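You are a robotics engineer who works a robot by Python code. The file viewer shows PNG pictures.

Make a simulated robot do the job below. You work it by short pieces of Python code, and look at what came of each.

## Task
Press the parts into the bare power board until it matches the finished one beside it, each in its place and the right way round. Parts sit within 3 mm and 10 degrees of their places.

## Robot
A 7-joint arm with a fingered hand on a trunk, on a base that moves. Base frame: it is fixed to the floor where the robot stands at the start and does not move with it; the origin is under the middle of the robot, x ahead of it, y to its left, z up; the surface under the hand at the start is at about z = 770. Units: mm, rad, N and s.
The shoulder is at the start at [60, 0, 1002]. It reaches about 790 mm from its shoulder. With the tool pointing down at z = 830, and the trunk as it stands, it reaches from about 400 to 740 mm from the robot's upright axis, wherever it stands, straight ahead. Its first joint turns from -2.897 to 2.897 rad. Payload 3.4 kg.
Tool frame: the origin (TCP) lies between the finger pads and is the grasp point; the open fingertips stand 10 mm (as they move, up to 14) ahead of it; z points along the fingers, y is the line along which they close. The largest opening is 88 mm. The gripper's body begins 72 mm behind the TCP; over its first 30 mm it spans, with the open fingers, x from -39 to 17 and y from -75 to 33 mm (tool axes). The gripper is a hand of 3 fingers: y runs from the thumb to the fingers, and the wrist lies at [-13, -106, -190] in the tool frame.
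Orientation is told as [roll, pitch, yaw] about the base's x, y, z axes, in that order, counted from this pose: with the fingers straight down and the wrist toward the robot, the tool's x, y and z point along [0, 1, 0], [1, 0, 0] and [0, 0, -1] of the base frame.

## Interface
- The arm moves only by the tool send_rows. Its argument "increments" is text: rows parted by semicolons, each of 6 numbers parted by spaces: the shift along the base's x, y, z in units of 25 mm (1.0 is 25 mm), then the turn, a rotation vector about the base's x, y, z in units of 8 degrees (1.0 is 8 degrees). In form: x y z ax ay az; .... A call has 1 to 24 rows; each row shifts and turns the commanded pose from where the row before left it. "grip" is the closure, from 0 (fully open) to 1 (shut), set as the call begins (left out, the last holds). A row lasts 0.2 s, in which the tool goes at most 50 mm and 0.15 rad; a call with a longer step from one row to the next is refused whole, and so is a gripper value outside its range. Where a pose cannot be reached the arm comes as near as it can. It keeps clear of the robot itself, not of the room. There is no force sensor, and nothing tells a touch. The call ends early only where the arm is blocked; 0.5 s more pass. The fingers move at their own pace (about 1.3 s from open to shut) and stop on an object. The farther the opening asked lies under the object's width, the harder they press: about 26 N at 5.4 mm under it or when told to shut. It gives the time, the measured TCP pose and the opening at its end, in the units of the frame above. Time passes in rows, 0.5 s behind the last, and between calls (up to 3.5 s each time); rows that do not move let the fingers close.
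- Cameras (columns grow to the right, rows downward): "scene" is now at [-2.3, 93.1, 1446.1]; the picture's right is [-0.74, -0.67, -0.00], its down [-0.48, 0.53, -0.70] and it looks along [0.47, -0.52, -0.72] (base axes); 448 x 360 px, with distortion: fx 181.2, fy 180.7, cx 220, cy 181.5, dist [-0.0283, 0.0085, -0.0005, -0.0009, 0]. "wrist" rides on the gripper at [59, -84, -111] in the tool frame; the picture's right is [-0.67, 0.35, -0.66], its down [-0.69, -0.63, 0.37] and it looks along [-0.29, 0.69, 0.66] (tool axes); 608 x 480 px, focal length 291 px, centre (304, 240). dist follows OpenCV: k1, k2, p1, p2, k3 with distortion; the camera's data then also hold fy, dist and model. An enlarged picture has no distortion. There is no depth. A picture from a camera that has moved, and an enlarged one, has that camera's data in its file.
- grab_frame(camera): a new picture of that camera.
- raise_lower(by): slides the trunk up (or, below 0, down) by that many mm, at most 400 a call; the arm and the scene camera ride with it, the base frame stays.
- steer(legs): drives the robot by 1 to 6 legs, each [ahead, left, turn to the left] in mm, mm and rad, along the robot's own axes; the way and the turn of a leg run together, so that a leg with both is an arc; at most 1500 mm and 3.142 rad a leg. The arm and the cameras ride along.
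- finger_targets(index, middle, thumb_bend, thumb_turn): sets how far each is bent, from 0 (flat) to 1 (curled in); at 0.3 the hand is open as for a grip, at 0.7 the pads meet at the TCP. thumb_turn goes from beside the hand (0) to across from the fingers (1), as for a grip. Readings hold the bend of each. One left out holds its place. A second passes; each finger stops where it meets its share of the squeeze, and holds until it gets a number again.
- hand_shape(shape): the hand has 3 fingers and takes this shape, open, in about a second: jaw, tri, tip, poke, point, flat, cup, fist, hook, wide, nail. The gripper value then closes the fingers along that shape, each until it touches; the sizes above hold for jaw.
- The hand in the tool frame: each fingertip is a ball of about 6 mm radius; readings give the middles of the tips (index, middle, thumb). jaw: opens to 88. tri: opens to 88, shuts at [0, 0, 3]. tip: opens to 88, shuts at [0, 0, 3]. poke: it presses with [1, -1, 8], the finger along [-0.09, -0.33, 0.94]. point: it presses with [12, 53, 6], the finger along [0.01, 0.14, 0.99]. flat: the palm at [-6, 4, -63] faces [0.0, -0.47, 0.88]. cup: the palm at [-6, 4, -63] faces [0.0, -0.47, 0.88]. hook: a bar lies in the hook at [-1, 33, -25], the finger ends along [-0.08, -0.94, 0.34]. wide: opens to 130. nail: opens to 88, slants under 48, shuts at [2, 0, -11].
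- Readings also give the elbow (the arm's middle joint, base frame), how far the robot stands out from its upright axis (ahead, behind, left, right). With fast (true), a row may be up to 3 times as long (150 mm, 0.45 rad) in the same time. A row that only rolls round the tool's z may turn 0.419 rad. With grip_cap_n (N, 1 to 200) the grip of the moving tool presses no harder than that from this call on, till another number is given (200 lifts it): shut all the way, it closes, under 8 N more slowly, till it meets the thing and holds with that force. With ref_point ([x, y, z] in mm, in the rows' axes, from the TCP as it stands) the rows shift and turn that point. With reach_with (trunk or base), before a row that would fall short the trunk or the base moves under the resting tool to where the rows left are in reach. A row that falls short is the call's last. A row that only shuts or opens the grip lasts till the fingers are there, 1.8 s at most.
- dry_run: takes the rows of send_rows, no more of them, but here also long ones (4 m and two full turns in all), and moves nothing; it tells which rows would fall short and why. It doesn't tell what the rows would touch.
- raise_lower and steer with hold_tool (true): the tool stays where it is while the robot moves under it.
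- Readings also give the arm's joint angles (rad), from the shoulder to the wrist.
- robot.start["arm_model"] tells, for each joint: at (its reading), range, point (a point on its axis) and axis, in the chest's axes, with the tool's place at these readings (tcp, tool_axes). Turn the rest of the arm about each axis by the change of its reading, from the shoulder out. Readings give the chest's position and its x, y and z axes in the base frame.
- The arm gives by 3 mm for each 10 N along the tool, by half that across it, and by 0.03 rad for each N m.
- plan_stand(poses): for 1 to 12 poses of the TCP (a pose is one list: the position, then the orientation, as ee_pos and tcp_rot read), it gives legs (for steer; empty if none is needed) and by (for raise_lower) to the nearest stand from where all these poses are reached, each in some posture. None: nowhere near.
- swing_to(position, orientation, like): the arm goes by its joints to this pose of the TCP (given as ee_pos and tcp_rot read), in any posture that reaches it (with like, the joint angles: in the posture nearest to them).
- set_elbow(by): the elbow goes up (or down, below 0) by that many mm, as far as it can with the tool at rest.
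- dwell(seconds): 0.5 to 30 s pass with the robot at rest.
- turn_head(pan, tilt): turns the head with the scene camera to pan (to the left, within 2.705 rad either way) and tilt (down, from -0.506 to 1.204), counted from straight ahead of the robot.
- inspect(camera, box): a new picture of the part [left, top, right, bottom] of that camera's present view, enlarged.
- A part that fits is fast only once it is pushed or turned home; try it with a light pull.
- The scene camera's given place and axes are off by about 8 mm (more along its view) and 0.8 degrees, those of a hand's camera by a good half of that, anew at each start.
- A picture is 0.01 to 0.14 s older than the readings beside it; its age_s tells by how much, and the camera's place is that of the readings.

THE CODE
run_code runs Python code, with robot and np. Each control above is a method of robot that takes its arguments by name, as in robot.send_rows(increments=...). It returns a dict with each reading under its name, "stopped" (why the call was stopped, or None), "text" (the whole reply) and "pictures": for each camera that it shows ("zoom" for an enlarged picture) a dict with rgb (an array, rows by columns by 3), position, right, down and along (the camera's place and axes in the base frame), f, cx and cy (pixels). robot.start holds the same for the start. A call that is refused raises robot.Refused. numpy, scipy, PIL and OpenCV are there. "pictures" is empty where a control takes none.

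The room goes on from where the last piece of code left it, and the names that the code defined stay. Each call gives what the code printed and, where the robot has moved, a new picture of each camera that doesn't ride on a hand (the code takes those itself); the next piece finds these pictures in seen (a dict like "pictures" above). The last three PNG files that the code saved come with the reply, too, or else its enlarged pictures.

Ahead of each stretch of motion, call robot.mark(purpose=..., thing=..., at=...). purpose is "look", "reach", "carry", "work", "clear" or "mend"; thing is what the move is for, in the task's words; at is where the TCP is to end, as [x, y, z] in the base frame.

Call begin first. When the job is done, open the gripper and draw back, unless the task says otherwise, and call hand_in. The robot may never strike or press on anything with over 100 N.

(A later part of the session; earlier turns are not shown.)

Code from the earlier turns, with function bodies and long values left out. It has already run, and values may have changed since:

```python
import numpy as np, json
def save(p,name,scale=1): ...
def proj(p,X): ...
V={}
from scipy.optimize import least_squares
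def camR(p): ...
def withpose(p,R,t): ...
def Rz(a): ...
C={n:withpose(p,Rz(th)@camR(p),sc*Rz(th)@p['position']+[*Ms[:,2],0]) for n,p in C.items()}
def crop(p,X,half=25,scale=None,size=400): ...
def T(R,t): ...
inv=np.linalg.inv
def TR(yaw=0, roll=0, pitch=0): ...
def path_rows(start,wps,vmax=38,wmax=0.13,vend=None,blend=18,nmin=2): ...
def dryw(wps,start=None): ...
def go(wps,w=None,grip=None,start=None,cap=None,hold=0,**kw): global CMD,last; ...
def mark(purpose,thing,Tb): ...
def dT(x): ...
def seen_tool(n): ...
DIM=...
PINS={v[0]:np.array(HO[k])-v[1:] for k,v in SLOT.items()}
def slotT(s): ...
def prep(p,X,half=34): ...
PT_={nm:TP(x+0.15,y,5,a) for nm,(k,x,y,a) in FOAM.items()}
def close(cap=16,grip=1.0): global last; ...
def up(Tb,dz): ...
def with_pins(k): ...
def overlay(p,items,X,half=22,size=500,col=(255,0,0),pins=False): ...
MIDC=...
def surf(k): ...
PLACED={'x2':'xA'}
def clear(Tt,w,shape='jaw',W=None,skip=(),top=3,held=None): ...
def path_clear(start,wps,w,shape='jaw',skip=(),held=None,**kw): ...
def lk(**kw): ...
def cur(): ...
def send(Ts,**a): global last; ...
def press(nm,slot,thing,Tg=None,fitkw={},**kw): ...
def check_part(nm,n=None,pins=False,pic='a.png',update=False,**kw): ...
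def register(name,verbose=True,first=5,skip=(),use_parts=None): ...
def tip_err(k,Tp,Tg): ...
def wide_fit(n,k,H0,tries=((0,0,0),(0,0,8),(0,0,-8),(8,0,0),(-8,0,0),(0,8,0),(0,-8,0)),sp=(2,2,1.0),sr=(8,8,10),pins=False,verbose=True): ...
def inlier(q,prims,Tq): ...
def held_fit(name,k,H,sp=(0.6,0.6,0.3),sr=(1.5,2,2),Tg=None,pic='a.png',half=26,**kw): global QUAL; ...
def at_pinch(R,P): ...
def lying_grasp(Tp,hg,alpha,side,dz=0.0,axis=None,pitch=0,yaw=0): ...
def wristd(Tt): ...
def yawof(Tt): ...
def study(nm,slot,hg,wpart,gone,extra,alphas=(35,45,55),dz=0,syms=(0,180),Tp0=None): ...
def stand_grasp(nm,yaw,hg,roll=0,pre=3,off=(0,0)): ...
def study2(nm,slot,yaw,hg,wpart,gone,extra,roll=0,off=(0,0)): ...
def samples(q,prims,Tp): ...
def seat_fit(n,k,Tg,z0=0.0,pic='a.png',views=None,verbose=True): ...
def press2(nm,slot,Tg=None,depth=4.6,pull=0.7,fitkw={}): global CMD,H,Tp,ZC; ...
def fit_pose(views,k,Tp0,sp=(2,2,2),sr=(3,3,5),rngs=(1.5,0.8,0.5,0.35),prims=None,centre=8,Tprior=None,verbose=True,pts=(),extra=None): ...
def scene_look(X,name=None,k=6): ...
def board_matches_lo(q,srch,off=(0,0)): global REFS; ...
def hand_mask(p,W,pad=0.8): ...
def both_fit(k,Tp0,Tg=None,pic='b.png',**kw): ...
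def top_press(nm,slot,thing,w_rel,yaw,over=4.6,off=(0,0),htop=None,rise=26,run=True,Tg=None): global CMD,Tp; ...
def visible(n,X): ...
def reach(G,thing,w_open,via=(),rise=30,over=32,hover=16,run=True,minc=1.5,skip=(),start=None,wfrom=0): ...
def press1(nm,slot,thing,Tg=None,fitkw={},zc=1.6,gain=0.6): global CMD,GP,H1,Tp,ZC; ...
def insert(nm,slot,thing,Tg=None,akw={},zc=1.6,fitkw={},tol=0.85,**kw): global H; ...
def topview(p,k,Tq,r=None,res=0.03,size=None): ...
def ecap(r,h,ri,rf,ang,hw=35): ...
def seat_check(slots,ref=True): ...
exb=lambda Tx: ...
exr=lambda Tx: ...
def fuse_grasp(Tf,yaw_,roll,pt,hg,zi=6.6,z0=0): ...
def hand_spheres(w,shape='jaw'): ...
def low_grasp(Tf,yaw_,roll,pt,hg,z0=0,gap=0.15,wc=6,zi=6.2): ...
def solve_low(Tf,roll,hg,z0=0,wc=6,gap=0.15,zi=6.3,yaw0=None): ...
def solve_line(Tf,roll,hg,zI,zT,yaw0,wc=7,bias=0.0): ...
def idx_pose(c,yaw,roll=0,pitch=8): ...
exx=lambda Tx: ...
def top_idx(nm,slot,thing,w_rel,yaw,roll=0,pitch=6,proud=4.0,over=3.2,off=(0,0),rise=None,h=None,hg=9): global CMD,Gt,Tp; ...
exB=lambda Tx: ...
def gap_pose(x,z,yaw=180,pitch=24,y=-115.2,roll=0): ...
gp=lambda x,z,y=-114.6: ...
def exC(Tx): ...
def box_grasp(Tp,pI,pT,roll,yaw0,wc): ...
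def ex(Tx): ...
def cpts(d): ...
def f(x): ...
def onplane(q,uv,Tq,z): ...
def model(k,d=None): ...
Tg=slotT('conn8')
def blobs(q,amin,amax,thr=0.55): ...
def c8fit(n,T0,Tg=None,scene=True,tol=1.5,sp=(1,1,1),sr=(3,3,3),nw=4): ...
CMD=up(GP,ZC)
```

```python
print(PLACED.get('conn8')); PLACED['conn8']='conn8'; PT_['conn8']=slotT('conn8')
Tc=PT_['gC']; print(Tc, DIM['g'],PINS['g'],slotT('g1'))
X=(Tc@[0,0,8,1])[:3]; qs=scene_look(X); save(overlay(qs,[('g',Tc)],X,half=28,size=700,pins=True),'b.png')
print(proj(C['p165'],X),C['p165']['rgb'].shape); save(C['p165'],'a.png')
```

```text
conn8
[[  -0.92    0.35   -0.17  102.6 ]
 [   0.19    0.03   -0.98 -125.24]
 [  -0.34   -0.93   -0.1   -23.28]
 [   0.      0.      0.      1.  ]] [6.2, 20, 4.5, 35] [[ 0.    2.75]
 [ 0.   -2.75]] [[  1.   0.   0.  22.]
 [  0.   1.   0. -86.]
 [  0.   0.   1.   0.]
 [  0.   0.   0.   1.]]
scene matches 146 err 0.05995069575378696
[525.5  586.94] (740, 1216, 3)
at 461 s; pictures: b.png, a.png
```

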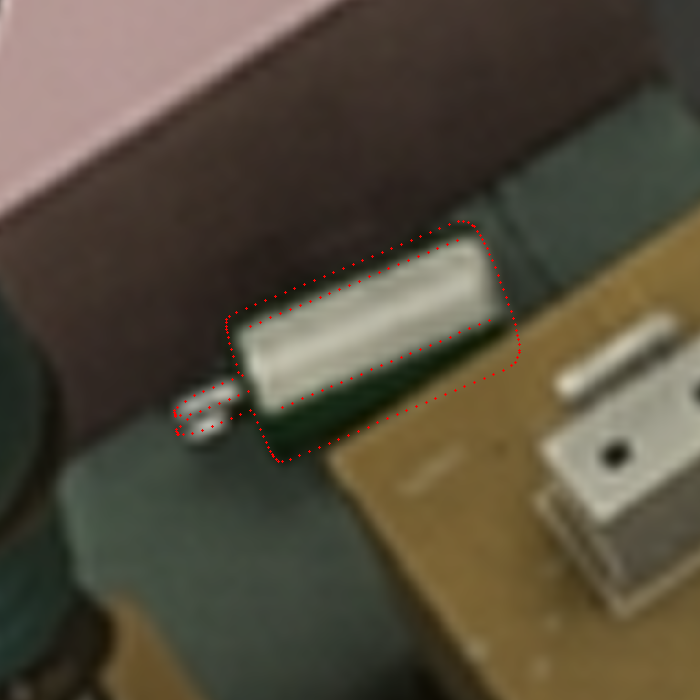

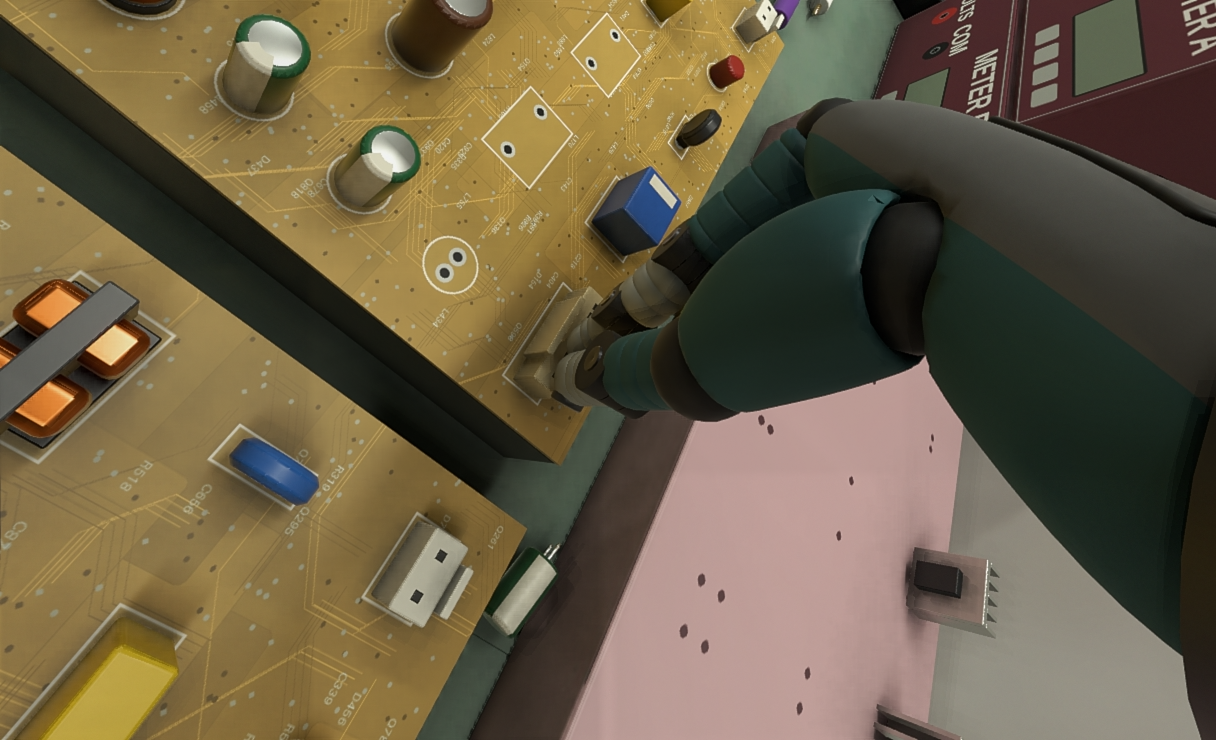

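```python
u,v=proj(C['p165'],X); u/=2; v=v/2+110
z=robot.inspect(camera='wrist',box=[u-50,v-40,u+50,v+40])['pictures']['zoom']; qz=withpose(z,camR(C['p165']),C['p165']['position']); qz['wristcam']=False
Tq=fit_pose([qz,qs],'g',Tc,sp=(1,1,1),sr=(4,4,8),rngs=(1.0,0.6,0.35),prims=with_pins('g')); print(Tq)
save(overlay(qz,[('g',Tq)],X,half=22,size=900,pins=True),'a.png')
```

```text
g pos [ 101.53 -125.46  -22.53] rpy [-94.99  15.82 168.43] inl ['137/194', '43/202'] med 0.12 sd [0.95 0.38 0.59] [0.21 0.67 0.09]
[[  -0.94    0.28   -0.18  101.53]
 [   0.19    0.03   -0.98 -125.46]
 [  -0.27   -0.96   -0.08  -22.53]
 [   0.      0.      0.      1.  ]]
at 461 s; pictures: a.png
```

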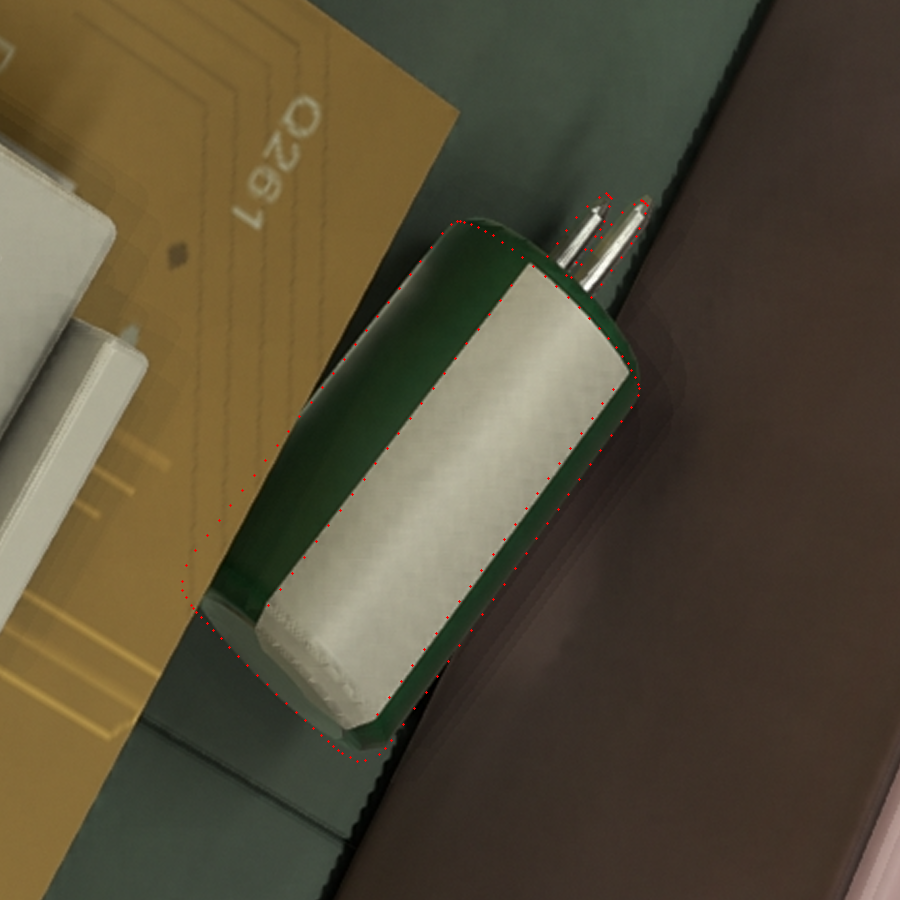

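```python
Tq=fit_pose([qz,qs],'g',Tc,sp=(2,2,2),sr=(8,8,8),rngs=(1.0,0.6,0.35),prims=with_pins('g'),extra=lambda Tx:[Tx[2,2]/0.003,(Tx[2,3]+23.8)/0.3]); print(Tq)
save(overlay(qz,[('g',Tq)],X,half=22,size=900,pins=True),'a.png'); save(overlay(qs,[('g',Tq)],X,half=22,size=600,pins=True),'b.png')
print([(Tq@[*p,-6,1])[:3] for p in PINS['g']],(Tq@[0,0,20,1])[:3])
```

```text
g pos [ 102.21 -125.8   -23.65] rpy [-90.    15.83 166.63] inl ['126/193', '54/204'] med 0.12 sd [0.21 0.31 0.59] [0.11 0.31 0.1 ]
[[  -0.94    0.27   -0.23  102.21]
 [   0.22   -0.06   -0.97 -125.8 ]
 [  -0.27   -0.96    0.    -23.65]
 [   0.      0.      0.      1.  ]]
[array([ 104.33, -120.13,  -26.29]), array([ 102.87, -119.79,  -21.  ])] [  97.58 -145.26  -23.65]
at 461 s; pictures: a.png, b.png
```

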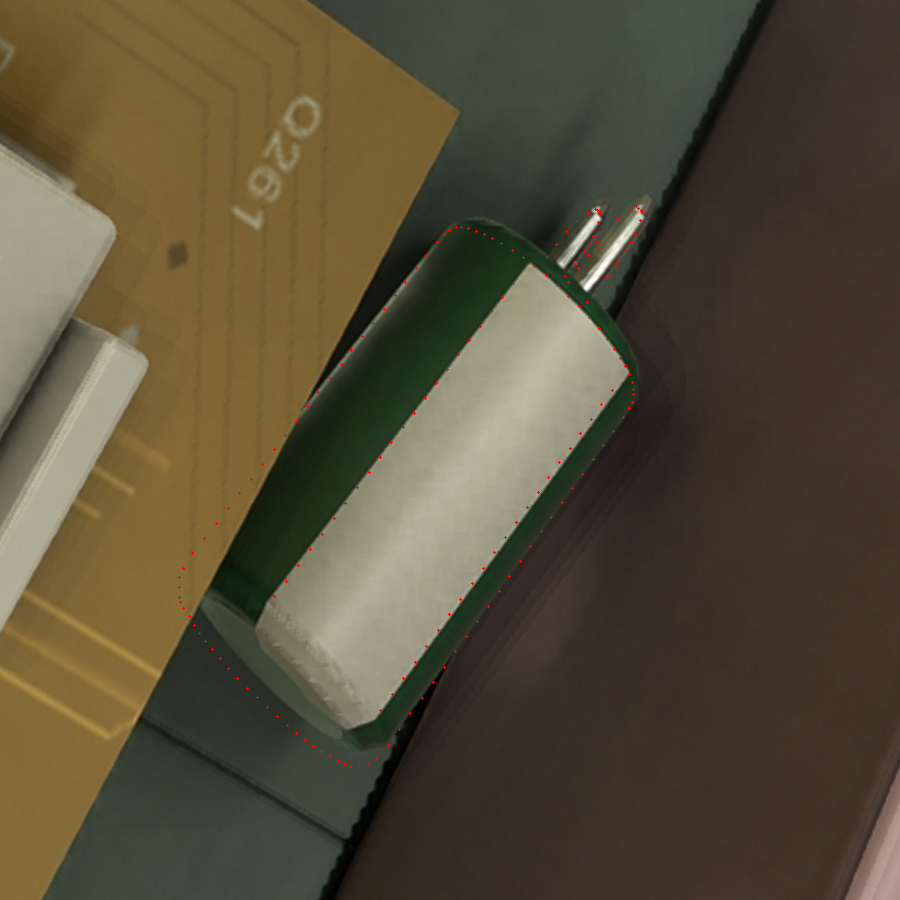

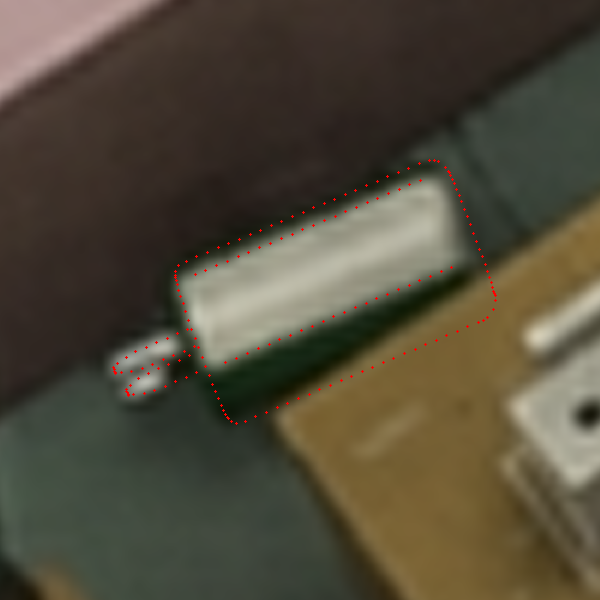

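```python
Tc=Tq@T(np.eye(3),[0,0,-0.7]); PT_['gC']=Tc; Tg=slotT('g1'); print(Tc[:3,3])
print('PICK')
def endgrasp(Tc,roll,I,Th): 
    a=inv(Tc); return box_grasp(Tc,(a@np.r_[I,1])[:3],(a@np.r_[Th,1])[:3],roll,85,25.5)
for roll in (-5,-10,-15,-20,-25):
    G=endgrasp(Tc,roll,(103.0,-113.8,-23.3),(97.5,-150.5,-20.6)); print(roll,wristd(G),clear(G,25.5,'tip',skip=('gC',),top=4),clear(G,34,'tip',skip=('gC',),top=4))
print('PLACE')
for roll in (-33,33):
  for yaw in range(-180,180,30):
    P=at_pinch(TR(yaw,roll,-2),(Tg@[0,0,15+3.5,1])[:3]); print(roll,yaw,wristd(P),clear(P,19,'tip',skip=('gC',),top=2))
```

```text
[ 102.37 -125.12  -23.65]
PICK
yaw 81.8 pitch 2.5 index [ 102.9 -114.1  -23.3] thumb [  97.6 -150.2  -20.6]
-5 486 [(-8.2, 'foam', 'mcurl'), (0.5, 'bench', 'nail'), (8.4, 'fin', 'tprox'), (16.7, 'board', 'imid')] [(-8.2, 'foam', 'mcurl'), (0.7, 'bench', 'nail'), (8.2, 'fin', 'tprox'), (16.8, 'board', 'imid')]
yaw 82.2 pitch 2.5 index [ 102.9 -114.1  -23.3] thumb [  97.6 -150.2  -20.6]
-10 471 [(-6.3, 'foam', 'mcurl'), (0.4, 'bench', 'nail'), (6.5, 'fin', 'tprox'), (14.0, 'board', 'iprox')] [(-6.3, 'foam', 'mcurl'), (0.6, 'bench', 'nail'), (6.3, 'fin', 'tprox'), (14.0, 'board', 'iprox')]
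yaw 82.6 pitch 2.6 index [ 102.9 -114.1  -23.3] thumb [  97.6 -150.2  -20.6]
-15 456 [(-3.8, 'foam', 'mcurl'), (0.3, 'bench', 'nail'), (4.5, 'fin', 'tprox'), (11.0, 'board', 'iprox')] [(-3.8, 'foam', 'mcurl'), (0.5, 'bench', 'nail'), (4.3, 'fin', 'tprox'), (11.0, 'board', 'iprox')]
yaw 83.0 pitch 2.7 index [ 102.9 -114.1  -23.3] thumb [  97.6 -150.2  -20.6]
-20 442 [(-1.3, 'foam', 'mcurl'), (0.2, 'bench', 'nail'), (2.3, 'fin', 'tprox'), (8.0, 'board', 'iprox')] [(-1.3, 'foam', 'mcurl'), (0.4, 'bench', 'nail'), (2.1, 'fin', 'tprox'), (8.0, 'board', 'iprox')]
yaw 83.4 pitch 2.9 index [ 102.9 -114.1  -23.3] thumb [  97.6 -150.2  -20.6]
-25 429 [(0.1, 'fin', 'tprox'), (0.3, 'bench', 'nail'), (0.5, 'foam', 'itip'), (4.0, 'F_conn2', 'thenar')] [(-0.1, 'fin', 'tprox'), (-0.0, 'foam', 'itip'), (0.5, 'bench', 'nail'), (4.0, 'F_conn2', 'thenar')]
PLACE
-33 -180 525 [(-1.8, 'gA', 'idist'), (5.6, 'conn8', 'tIP')]
-33 -150 553 [(3.7, 'gA', 'itip'), (6.0, 'conn8', 'tIP')]
-33 -120 553 [(9.1, 'board', 'nail'), (10.9, 'conn8', 'tIP')]
-33 -90 526 [(9.1, 'board', 'nail'), (18.1, 'gA', 'tdist')]
-33 -60 475 [(9.1, 'board', 'nail'), (10.4, 'gA', 'nail')]
-33 -30 407 [(1.7, 'gA', 'nail'), (7.7, 'conn8', 'idist')]
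-33 0 338 [(-2.4, 'gA', 'tIP'), (6.5, 'conn8', 'idist')]
-33 30 290 [(-0.8, 'gA', 'tIP'), (9.1, 'board', 'nail')]
-33 60 290 [(8.2, 'gA', 'tIP'), (9.1, 'board', 'nail')]
-33 90 337 [(9.1, 'board', 'nail'), (18.1, 'gA', 'tIP')]
-33 120 406 [(9.1, 'board', 'nail'), (9.9, 'gA', 'imid')]
-33 150 473 [(0.9, 'gA', 'idist'), (7.9, 'conn8', 'nail')]
33 -180 549 [(-1.9, 'gA', 'idist'), (5.2, 'conn8', 'tIP')]
33 -150 497 [(0.8, 'gA', 'idist'), (8.1, 'conn8', 'nail')]
33 -120 427 [(6.0, 'gA', 'mcurl'), (8.9, 'board', 'nail')]
33 -90 350 [(6.6, 'gA', 'mcurl'), (8.9, 'board', 'nail')]
33 -60 291 [(7.4, 'gA', 'tIP'), (8.9, 'board', 'nail')]
33 -30 280 [(-1.6, 'gA', 'tIP'), (8.9, 'board', 'nail')]
33 0 325 [(-2.6, 'gA', 'tIP'), (6.4, 'conn8', 'idist')]
33 30 399 [(2.0, 'gA', 'nail'), (7.3, 'conn8', 'idist')]
33 60 474 [(8.9, 'board', 'nail'), (10.7, 'gA', 'nail')]
33 90 533 [(8.9, 'board', 'nail'), (12.9, 'conn8', 'mcurl')]
33 120 568 [(8.9, 'board', 'nail'), (12.5, 'conn8', 'tIP')]
33 150 573 [(4.3, 'gA', 'itip'), (5.6, 'conn8', 'tIP')]
at 461 s; pictures: none, as the robot has not moved
```

```python
import io,contextlib
def quiet(f,*a,**k):
    with contextlib.redirect_stdout(io.StringIO()): return f(*a,**k)
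print(MIDC)
for xt in (97.5,99,100.5):
  for roll in (-22,-24,-26,-28):
    G=quiet(endgrasp,Tc,roll,(102.7,-113.8,-23.0),(xt,-150.9,-20.4)); print(xt,roll,wristd(G),clear(G,33,'tip',skip=('gC',),top=5))
print('other way round')
a=inv(Tc)
for roll in (-10,-5,0,5,10,15):
    G=quiet(box_grasp,Tc,(a@[97.3,-150,-22,1])[:3],(a@[102.8,-113.4,-20.8,1])[:3],roll,-95,25.5); print(roll,wristd(G),clear(G,33,'tip',skip=('gC',),top=5))
```

```text
[(array([-12.,  23., -62.]), array([-12.,  28., -31.]), 8.3), (array([-12.,  28., -31.]), array([-11.,   8., -22.]), 7.3), (array([-11.,   8., -22.]), array([-10.,  -2., -35.]), 6.5)]
97.5 -22 437 [(-0.1, 'foam', 'mcurl'), (0.6, 'bench', 'nail'), (1.4, 'fin', 'tprox'), (6.5, 'board', 'iprox'), (6.8, 'F_conn2', 'thenar')]
97.5 -24 432 [(0.4, 'foam', 'itip'), (0.6, 'bench', 'nail'), (0.6, 'fin', 'tprox'), (5.2, 'F_conn2', 'thenar'), (5.3, 'board', 'iprox')]
97.5 -26 427 [(-0.3, 'fin', 'tprox'), (0.4, 'foam', 'itip'), (0.6, 'bench', 'nail'), (3.6, 'F_conn2', 'thenar'), (4.1, 'board', 'iprox')]
97.5 -28 423 [(-1.2, 'fin', 'tprox'), (0.4, 'foam', 'itip'), (0.6, 'bench', 'nail'), (2.0, 'F_conn2', 'thenar'), (2.9, 'board', 'iprox')]
99 -22 442 [(-0.5, 'foam', 'mcurl'), (0.6, 'bench', 'nail'), (3.2, 'fin', 'tprox'), (6.1, 'board', 'iprox'), (8.4, 'F_conn2', 'thenar')]
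99 -24 437 [(0.5, 'foam', 'mcurl'), (0.6, 'bench', 'nail'), (2.3, 'fin', 'tprox'), (4.8, 'board', 'iprox'), (6.7, 'F_conn2', 'thenar')]
99 -26 432 [(0.5, 'foam', 'itip'), (0.6, 'bench', 'nail'), (1.4, 'fin', 'tprox'), (3.6, 'board', 'iprox'), (5.1, 'F_conn2', 'thenar')]
99 -28 427 [(0.6, 'fin', 'tprox'), (0.6, 'foam', 'itip'), (0.7, 'bench', 'nail'), (2.4, 'board', 'iprox'), (3.5, 'F_conn2', 'thenar')]
100.5 -22 447 [(-0.8, 'foam', 'mcurl'), (0.6, 'bench', 'nail'), (5.0, 'fin', 'tprox'), (5.6, 'board', 'iprox'), (10.0, 'F_conn2', 'thenar')]
100.5 -24 442 [(0.1, 'foam', 'mcurl'), (0.6, 'bench', 'nail'), (4.1, 'fin', 'tprox'), (4.4, 'board', 'iprox'), (8.4, 'F_conn2', 'thenar')]
100.5 -26 437 [(0.6, 'bench', 'nail'), (0.7, 'foam', 'itip'), (3.1, 'fin', 'tprox'), (3.2, 'board', 'iprox'), (6.8, 'F_conn2', 'thenar')]
100.5 -28 432 [(0.7, 'bench', 'nail'), (0.7, 'foam', 'itip'), (2.0, 'board', 'iprox'), (2.1, 'fin', 'tprox'), (5.2, 'F_conn2', 'thenar')]
other way round
-10 536 [(-7.4, 'foam', 'tprox'), (0.0, 'bench', 'nail'), (7.8, 'fin', 'mcurl'), (18.3, 'board', 'tdist'), (20.9, 'F_conn2', 'mcurl')]
-5 521 [(-5.2, 'foam', 'tprox'), (0.2, 'bench', 'nail'), (5.4, 'fin', 'mcurl'), (17.9, 'F_conn2', 'mcurl'), (18.2, 'board', 'tIP')]
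0 506 [(-3.0, 'foam', 'tprox'), (0.4, 'bench', 'nail'), (3.0, 'fin', 'mcurl'), (14.8, 'F_conn2', 'mcurl'), (17.4, 'board', 'tprox')]
5 492 [(-1.6, 'foam', 'tprox'), (0.1, 'bench', 'nail'), (0.5, 'fin', 'mcurl'), (11.5, 'F_conn2', 'mcurl'), (15.6, 'board', 'tprox')]
10 479 [(-2.0, 'fin', 'mcurl'), (-0.4, 'foam', 'tIP'), (-0.1, 'bench', 'nail'), (8.0, 'F_conn2', 'mcurl'), (13.6, 'board', 'tprox')]
15 466 [(-4.6, 'fin', 'mcurl'), (-0.3, 'bench', 'nail'), (0.0, 'foam', 'tdist'), (4.3, 'F_conn2', 'mcurl'), (11.4, 'board', 'tprox')]
at 461 s; pictures: none, as the robot has not moved
```

```python
G=endgrasp(Tc,-25.5,(102.6,-113.8,-23.0),(99.6,-150.9,-20.3)); print(clear(G,35,'tip',skip=('gC',),top=6))
H0=inv(G)@Tc
def laypose(H0,roll,Y,yaw=0,xtop=108):
    # cap axis horizontal, top end toward -X
    def f(x):
        u=(TR(x[0],roll,x[1])@H0[:3,2]); return u-Rz(np.radians(yaw))@[-1,0,0]
    x=least_squares(f,[yaw,0]).x; R=TR(x[0],roll,x[1]); Tp=T(R@H0[:3,:3],[0,0,0]); Tp[:3,3]=np.array([xtop,Y,11.25])-20*Tp[:3,2]; return Tp,Tp@inv(H0)
for Y in (-20,-40,-60,-80):
  for roll in (50,57):
    Tl,G1=laypose(H0,roll,Y); print(Y,roll,'stripe',-Tl[:3,1],yawof(G1),wristd(G1),clear(G1,25.5,'tip',skip=('gC',),top=3),clear(G1,36,'tip',skip=('gC',),top=1))
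    G2=lying_grasp(Tl,15,57,'up',dz=1.2); P=Tg@inv(Tl)@G2
    print('     regrip',yawof(G2),wristd(G2),clear(G2,22,'tip',skip=('gC',),top=3),'place',yawof(P),wristd(P),clear(up(P,3.5),19,'tip',skip=('gC',),top=3))
```

```text
yaw 87.4 pitch 2.9 index [ 102.6 -114.2  -23. ] thumb [  99.6 -150.5  -20.3]
[(0.6, 'foam', 'itip'), (0.8, 'bench', 'nail'), (2.4, 'fin', 'tprox'), (3.6, 'board', 'iprox'), (6.2, 'F_conn2', 'thenar'), (12.9, 'conn8', 'iprox')]
-20 50 stripe [-0.   -0.88  0.48] 5 442 [(1.3, 'foam', 'tdist'), (13.7, 'board', 'tprox'), (21.0, 'relay', 'tprox')] [(3.3, 'foam', 'itip')]
     regrip -90 433 [(-0.5, 'foam', 'nail'), (4.8, 'relay', 'mcurl'), (11.2, 'board', 'mcurl')] place -119 551 [(9.7, 'board', 'nail'), (10.4, 'conn8', 'tIP'), (13.2, 'gA', 'itip')]
-20 57 stripe [-0.   -0.93  0.37] 4 454 [(1.1, 'foam', 'tdist'), (2.3, 'F_hs1', 'wrist'), (8.1, 'F_conn2', 'flange')] [(2.3, 'F_hs1', 'wrist')]
     regrip -90 433 [(-0.5, 'foam', 'nail'), (4.8, 'relay', 'mcurl'), (11.2, 'board', 'mcurl')] place -112 548 [(9.7, 'board', 'nail'), (12.4, 'conn8', 'tIP'), (15.2, 'gA', 'itip')]
-40 50 stripe [-0.   -0.88  0.48] 5 445 [(1.3, 'foam', 'tdist'), (13.7, 'board', 'tprox'), (22.4, 'conn8', 'tMCP')] [(3.3, 'foam', 'itip')]
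     regrip -90 424 [(-0.5, 'foam', 'nail'), (9.0, 'conn8', 'mcurl'), (10.1, 'relay', 'mcurl')] place -119 551 [(9.7, 'board', 'nail'), (10.4, 'conn8', 'tIP'), (13.2, 'gA', 'itip')]
-40 57 stripe [-0.   -0.93  0.37] 4 458 [(1.0, 'F_hs1', 'wrist'), (1.1, 'foam', 'tdist'), (12.0, 'F_conn2', 'adapter')] [(1.0, 'F_hs1', 'wrist')]
     regrip -90 424 [(-0.5, 'foam', 'nail'), (9.0, 'conn8', 'mcurl'), (10.1, 'relay', 'mcurl')] place -112 548 [(9.7, 'board', 'nail'), (12.4, 'conn8', 'tIP'), (15.2, 'gA', 'itip')]
-60 50 stripe [-0.   -0.88  0.48] 5 449 [(1.3, 'foam', 'tdist'), (13.7, 'board', 'tprox'), (22.2, 'F_conn2', 'adapter')] [(3.3, 'foam', 'itip')]
     regrip -90 415 [(-0.5, 'foam', 'nail'), (9.0, 'conn8', 'mcurl'), (9.9, 'relay', 'thenar')] place -119 551 [(9.7, 'board', 'nail'), (10.4, 'conn8', 'tIP'), (13.2, 'gA', 'itip')]
-60 57 stripe [-0.   -0.93  0.37] 4 462 [(1.1, 'F_hs1', 'wrist'), (1.1, 'foam', 'tdist'), (4.5, 'F_hs2', 'wrist')] [(1.1, 'F_hs1', 'wrist')]
     regrip -90 415 [(-0.5, 'foam', 'nail'), (9.0, 'conn8', 'mcurl'), (9.9, 'relay', 'thenar')] place -112 548 [(9.7, 'board', 'nail'), (12.4, 'conn8', 'tIP'), (15.2, 'gA', 'itip')]
-80 50 stripe [-0.   -0.88  0.48] 5 454 [(1.3, 'foam', 'tdist'), (13.7, 'board', 'tprox'), (19.7, 'F_hs1', 'flange')] [(3.3, 'foam', 'itip')]
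     regrip -90 407 [(-0.5, 'foam', 'nail'), (10.6, 'relay', 'thenar'), (11.2, 'board', 'mcurl')] place -119 551 [(9.7, 'board', 'nail'), (10.4, 'conn8', 'tIP'), (13.2, 'gA', 'itip')]
-80 57 stripe [-0.   -0.93  0.37] 4 468 [(0.9, 'F_hs2', 'wrist'), (1.1, 'foam', 'tdist'), (4.9, 'F_hs1', 'flange')] [(0.9, 'F_hs2', 'wrist')]
     regrip -90 407 [(-0.5, 'foam', 'nail'), (10.6, 'relay', 'thenar'), (11.2, 'board', 'mcurl')] place -112 548 [(9.7, 'board', 'nail'), (12.4, 'conn8', 'tIP'), (15.2, 'gA', 'itip')]
at 461 s; pictures: none, as the robot has not moved
```

```python
def off(Tt,d): return T(Tt[:3,:3],Tt[:3,3]+np.array(d,float))
S_=CMD; wps=[up(S_,20),off(G,(-11,2,68)),off(G,(-6,0,36)),off(G,(-2.5,0,14))]
pc=path_clear(up(S_,10),wps,35,'tip',skip=(),blend=12,vmax=30); dr=dryw(wps+[G],start=S_); print(pc,dr)
if pc[0][0]>1.2 and 'every row' in dr:
    mark('reach','green capacitor',G); Ts=path_rows(S_,wps,blend=12,vmax=30); j=next(i for i,t in enumerate(Ts) if np.linalg.norm(t[:3,3]-S_[:3,3])>14)
    send(Ts[:j+1]); send(Ts[j:],grip=1-36/88); n=lk()
    Tq=fit_pose([C[n+'z']],'g',Tc,sp=(1,1,1),sr=(4,4,4),rngs=(1.0,0.6,0.35),prims=with_pins('g'),extra=lambda Tx:[Tx[2,2]/0.01,(Tx[2,3]+23.75)/0.2])
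    save(overlay(C[n+'z'],[('g',Tq)],(Tq@[0,0,7,1])[:3],half=28,size=900,pins=True),'a.png')
```

```text
[(3.1, 'foam', 'itip'), (6.0, 'conn8', 'itip'), (6.4, 'fin', 'tprox'), (9.3, 'board', 'imid')] every row is in reach
t 462.2 stopped None | B [ 62.98 -91.45  38.95] rpy [-7.36  9.51 86.75] w 0.0 tips [[1.9, 2.1, 3.6], [-7.1, -2.4, -40.4], [0.7, -7.7, 4.3]] q [1.044, 1.281, 1.134, 1.709, -0.892, 0.752, -1.164] trunk 1080.8
t 464.0 stopped None | B [  96.85 -132.54   -5.93] rpy [-25.41   2.41  86.07] w 35.0 tips [[-0.3, 24.3, 2.7], [-7.1, -2.4, -40.4], [-0.2, -25.2, 3.4]] q [1.236, 1.517, 1.126, 1.7, -1.014, 0.499, -1.497] trunk 1080.6
p166 n 19 38 5 [] err 0.20 sd [0.03 0.02 0.03] tool [  97.39 -131.53   -5.15] [-25.4    2.41  86.06] -read [0.54 1.01 0.79] [-0.    0.01 -0.01]
g pos [ 102.43 -125.62  -23.79] rpy [-89.97  13.55 165.89] inl ['76/200'] med 0.02 sd [0.66 0.63 1.43] [0.16 0.24 0.26]
at 464 s; pictures: scene, a.png
```

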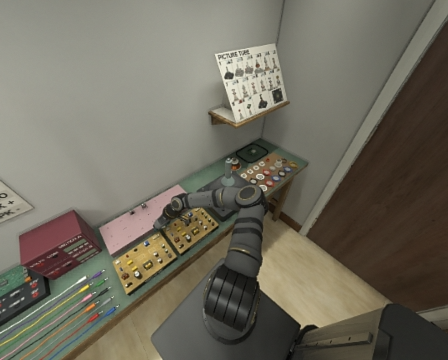

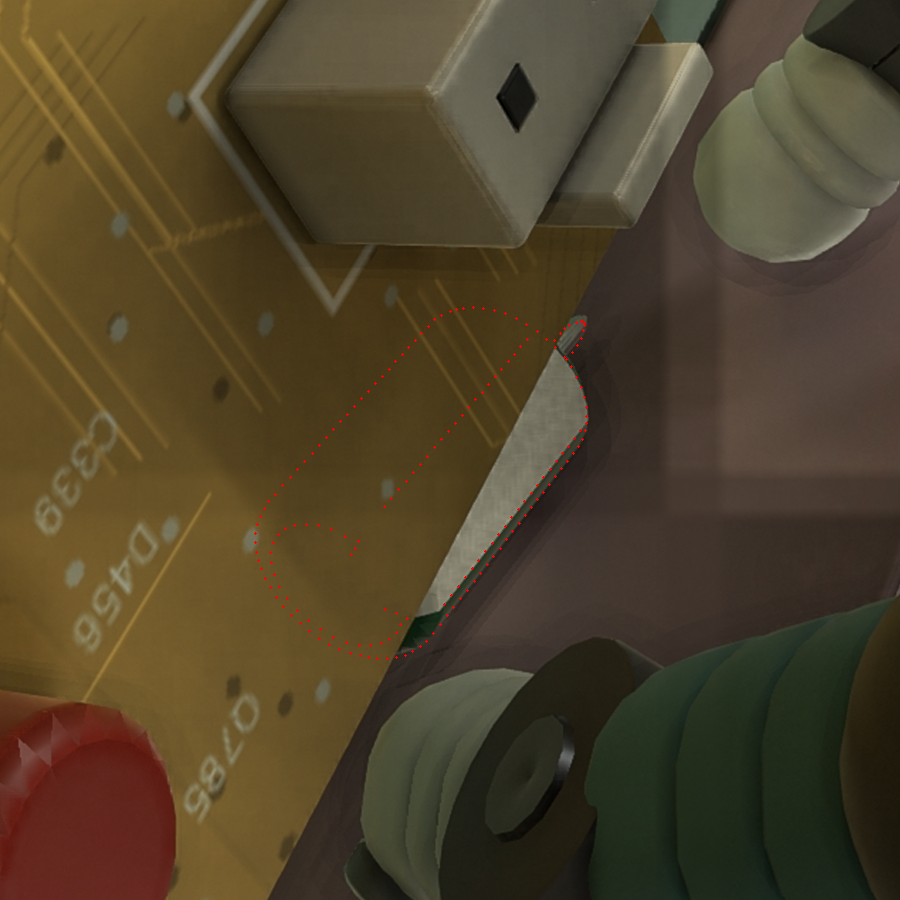

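```python
S_=seen_tool(cur()); go([off(G,(-1.0,0,4)),G],start=S_,vmax=7,blend=3); n=lk(); S_=seen_tool(n)
print([(S_@np.r_[t,1])[:3] for t in V[n]['tips']],(S_-G)[:3,3])
qs=scene_look(X); save(overlay(qs,[('g',Tc)],(Tc@[0,0,7,1])[:3],half=36,size=700,pins=True),'b.png')
save(overlay(C[n+'z'],[('g',Tc)],(Tc@[0,0,7,1])[:3],half=30,size=800,pins=True),'a.png')
```

```text
t 465.1 stopped None | B [ 100.16 -132.36  -17.83] rpy [-25.81   2.64  86.24] w 35.0 tips [[-0.3, 24.3, 2.7], [-7.1, -2.4, -40.4], [-0.2, -25.2, 3.4]] q [1.216, 1.546, 1.107, 1.667, -1.025, 0.485, -1.518] trunk 1080.6
p167 n 10 30 6 [] err 0.19 sd [0.02 0.02 0.03] tool [ 100.36 -131.82  -18.13] [-25.72   2.73  86.13] -read [ 0.2   0.54 -0.3 ] [-0.08  0.1  -0.11]
[array([ 103.43, -107.81,  -21.59]), array([  89.22, -131.58,   21.42]), array([ 100.3 , -157.18,  -19.9 ])] [-0.14 -0.13  0.8 ]
scene matches 144 err 0.06874318245959976
at 465 s; pictures: scene, b.png, a.png
```

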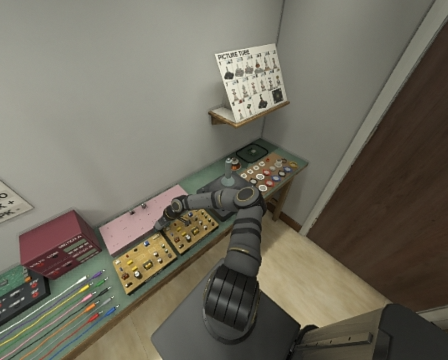

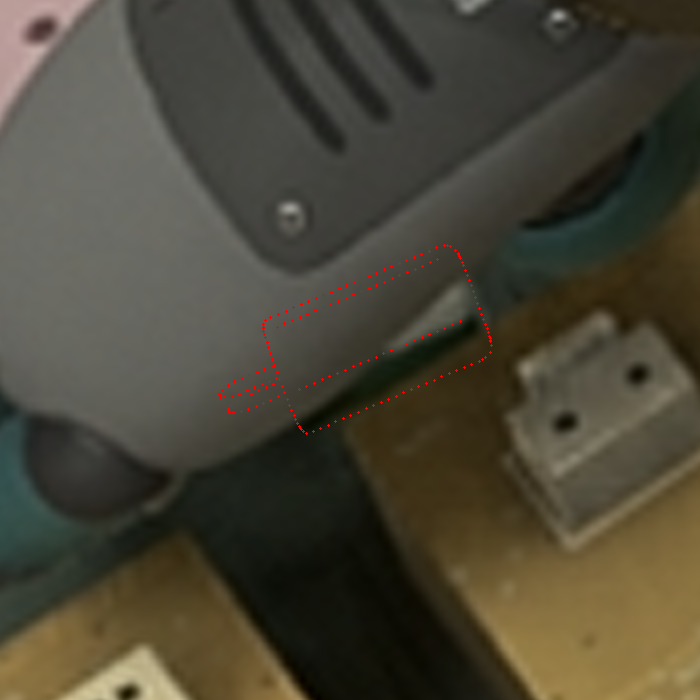

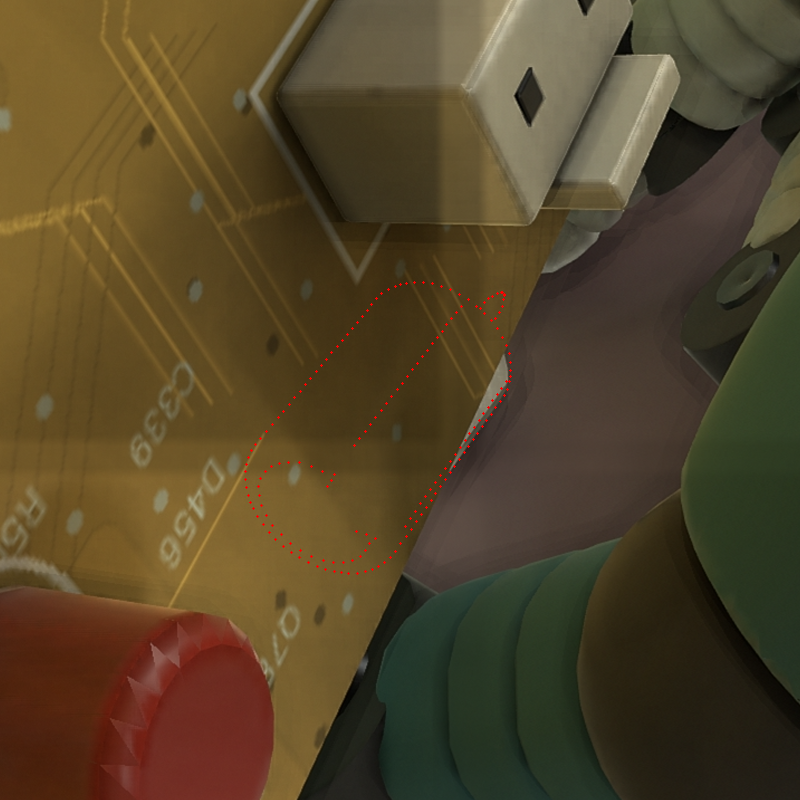

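```python
Gc=T(Rz(np.radians(-0.6))@S_[:3,:3],S_[:3,3]+[-0.4,-0.2,-1.0])
send([S_,Gc]); close(6); n=lk(); S_=seen_tool(n)
print([(S_@np.r_[t,1])[:3] for t in V[n]['tips']],(S_-G)[:3,3])
qs=scene_look(X); save(overlay(qs,[('g',Tc)],(Tc@[0,0,7,1])[:3],half=36,size=700,pins=True),'b.png')
save(overlay(C[n+'z'],[('g',Tc)],(Tc@[0,0,7,1])[:3],half=30,size=800,pins=True),'a.png')
```

```text
t 465.6 stopped None | B [  99.83 -132.1   -18.23] rpy [-25.76   2.58  85.84] w 35.2 tips [[0.4, 22.2, 2.9], [-7.1, -2.4, -40.4], [-0.2, -25.2, 3.4]] q [1.216, 1.545, 1.103, 1.672, -1.026, 0.475, -1.511] trunk 1080.7
t 467.2 stopped None | B [  99.57 -129.91  -18.83] rpy [-25.81   2.58  85.72] w 18.1 tips [[0.4, 14.4, 2.9], [-6.9, -2.9, -45.1], [1.8, -14.9, 1.9]] q [1.218, 1.543, 1.101, 1.676, -1.026, 0.471, -1.508] trunk 1080.6
p168 n 12 30 6 [] err 0.20 sd [0.02 0.02 0.03] tool [  99.45 -130.9   -18.59] [-25.85   2.49  85.65] -read [-0.12 -0.99  0.24] [ 0.08 -0.05 -0.07]
[array([ 101.43, -116.75,  -22.  ]), array([  85.96, -130.88,   25.09]), array([  97.52, -145.79,  -20.43])] [-1.05  0.78  0.35]
scene matches 144 err 0.06211533312844527
at 467 s; pictures: scene, b.png, a.png
```

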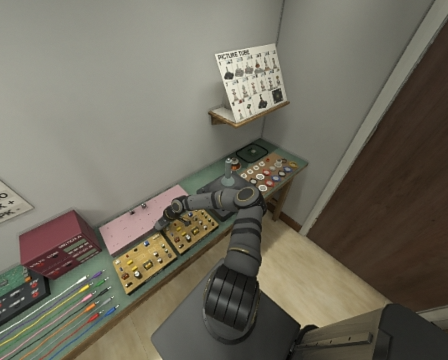

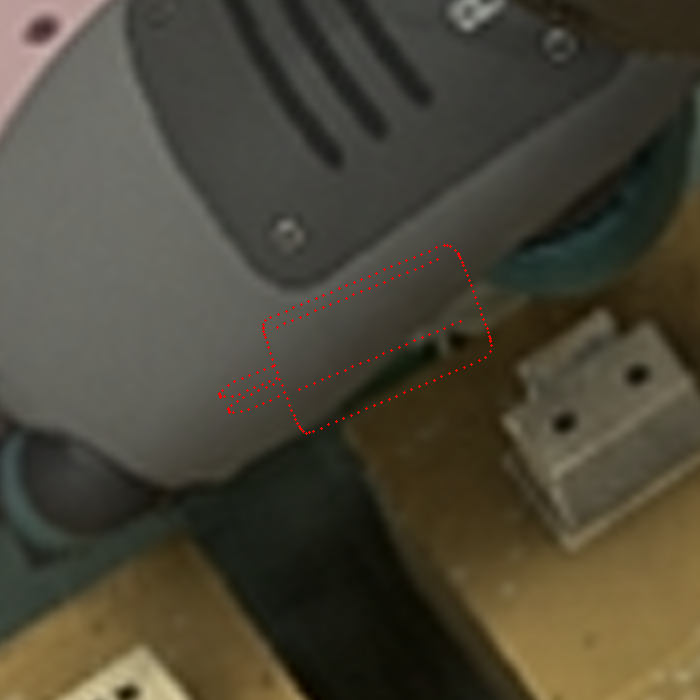

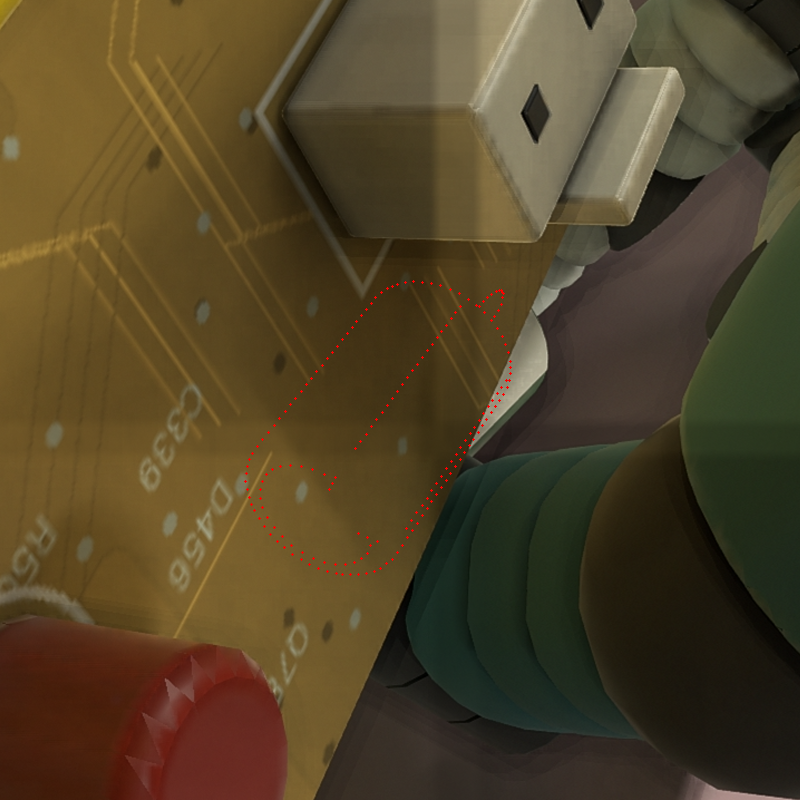

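```python
Tl,G1=laypose(H0,51,-42); mark('carry','green capacitor',G1)
go([off(S_,(-1.5,0,4)),off(S_,(-4.5,0,24))],start=S_,vmax=8,blend=3); n=lk(); S_=seen_tool(n)
print([(S_@np.r_[t,1])[:3] for t in V[n]['tips']])
q=crop(C[n+'z'],S_[:3,3],half=24,size=900); save(q,'a.png')
```

```text
t 468.8 stopped None | B [  96.28 -132.      4.87] rpy [-25.76   2.7   85.61] w 17.6 tips [[0.7, 15.1, 4.6], [-7.6, -3.8, -47.2], [0.7, -15.5, 2.0]] q [1.241, 1.477, 1.124, 1.733, -1.011, 0.48, -1.471] trunk 1080.6
p169 n 26 42 6 [] err 0.19 sd [0.03 0.02 0.03] tool [  95.87 -131.41    3.87] [-25.77   2.72  85.62] -read [-0.41  0.59 -1.  ] [-0.02 -0.02  0.01]
[array([  98.38, -116.69,   -1.29]), array([  82.11, -131.99,   49.8 ]), array([  94.92, -146.97,    2.5 ])]
at 469 s; pictures: scene, a.png
```

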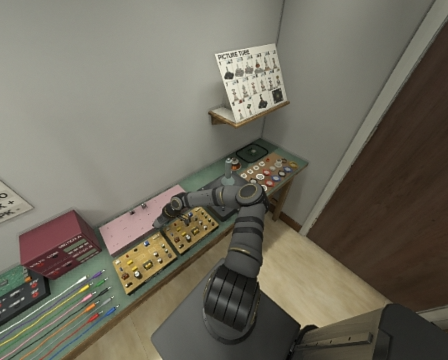

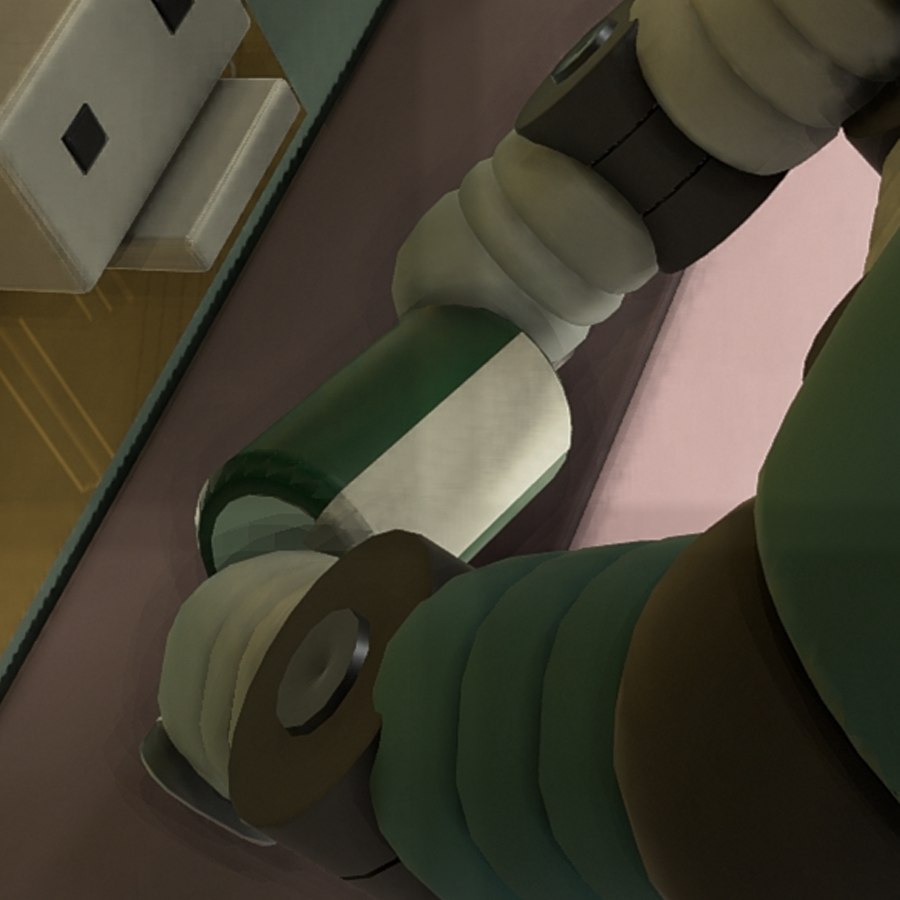

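```python
q9=q; best=[]
tI,tT=[np.array(V[n]['tips'][i]) for i in (0,2)]
def ex(Tx):
    a=inv(Tx)@S_; return [((a@np.r_[tT,1])[2]-24.7)/0.6]
T0=S_@H0@T(np.eye(3),[0,0,-3])
Cn=T(np.eye(3),[0,0,18]); qp=prep(C[n+'z'],(T0@[0,0,10,1])[:3])
for ry in (0,-8,8,-16,16):
  for rx in (0,-10,10):
    Tq=fit_pose([C[n+'z']],'g',T0@Cn@dT(np.r_[np.radians([rx,ry,0]),0,0,0])@inv(Cn),sp=(3,3,3),sr=(12,12,15),rngs=(2.5,1.6,1.0,0.6,0.35),extra=ex,verbose=False)
    best.append((inlier(qp,model('g'),Tq),Tq))
best.sort(key=lambda a:-a[0]); print([round(b[0],2) for b in best]); Tp=best[0][1]; print(Tp); H=inv(S_)@Tp; print([(inv(H)@np.r_[t,1])[:3] for t in (tI,tT)])
save(overlay(C[n+'z'],[('g',Tp)],S_[:3,3],half=24,size=900,pins=True),'a.png')
qs=scene_look(S_[:3,3]); save(overlay(qs,[('g',Tp)],S_[:3,3],half=36,size=700,pins=True),'b.png')
```

```text
[0.98, 0.98, 0.98, 0.97, 0.97, 0.97, 0.97, 0.97, 0.96, 0.96, 0.76, 0.24, 0.19, 0.19, 0.19]
[[  -0.89    0.23   -0.4   101.77]
 [   0.39   -0.05   -0.92 -123.15]
 [  -0.24   -0.97   -0.04   -0.07]
 [   0.      0.      0.      1.  ]]
[array([ 5.85,  0.04, -4.54]), array([-3.91, -2.81, 24.44])]
scene matches 131 err 0.05701757955010948
at 469 s; pictures: a.png, b.png
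```

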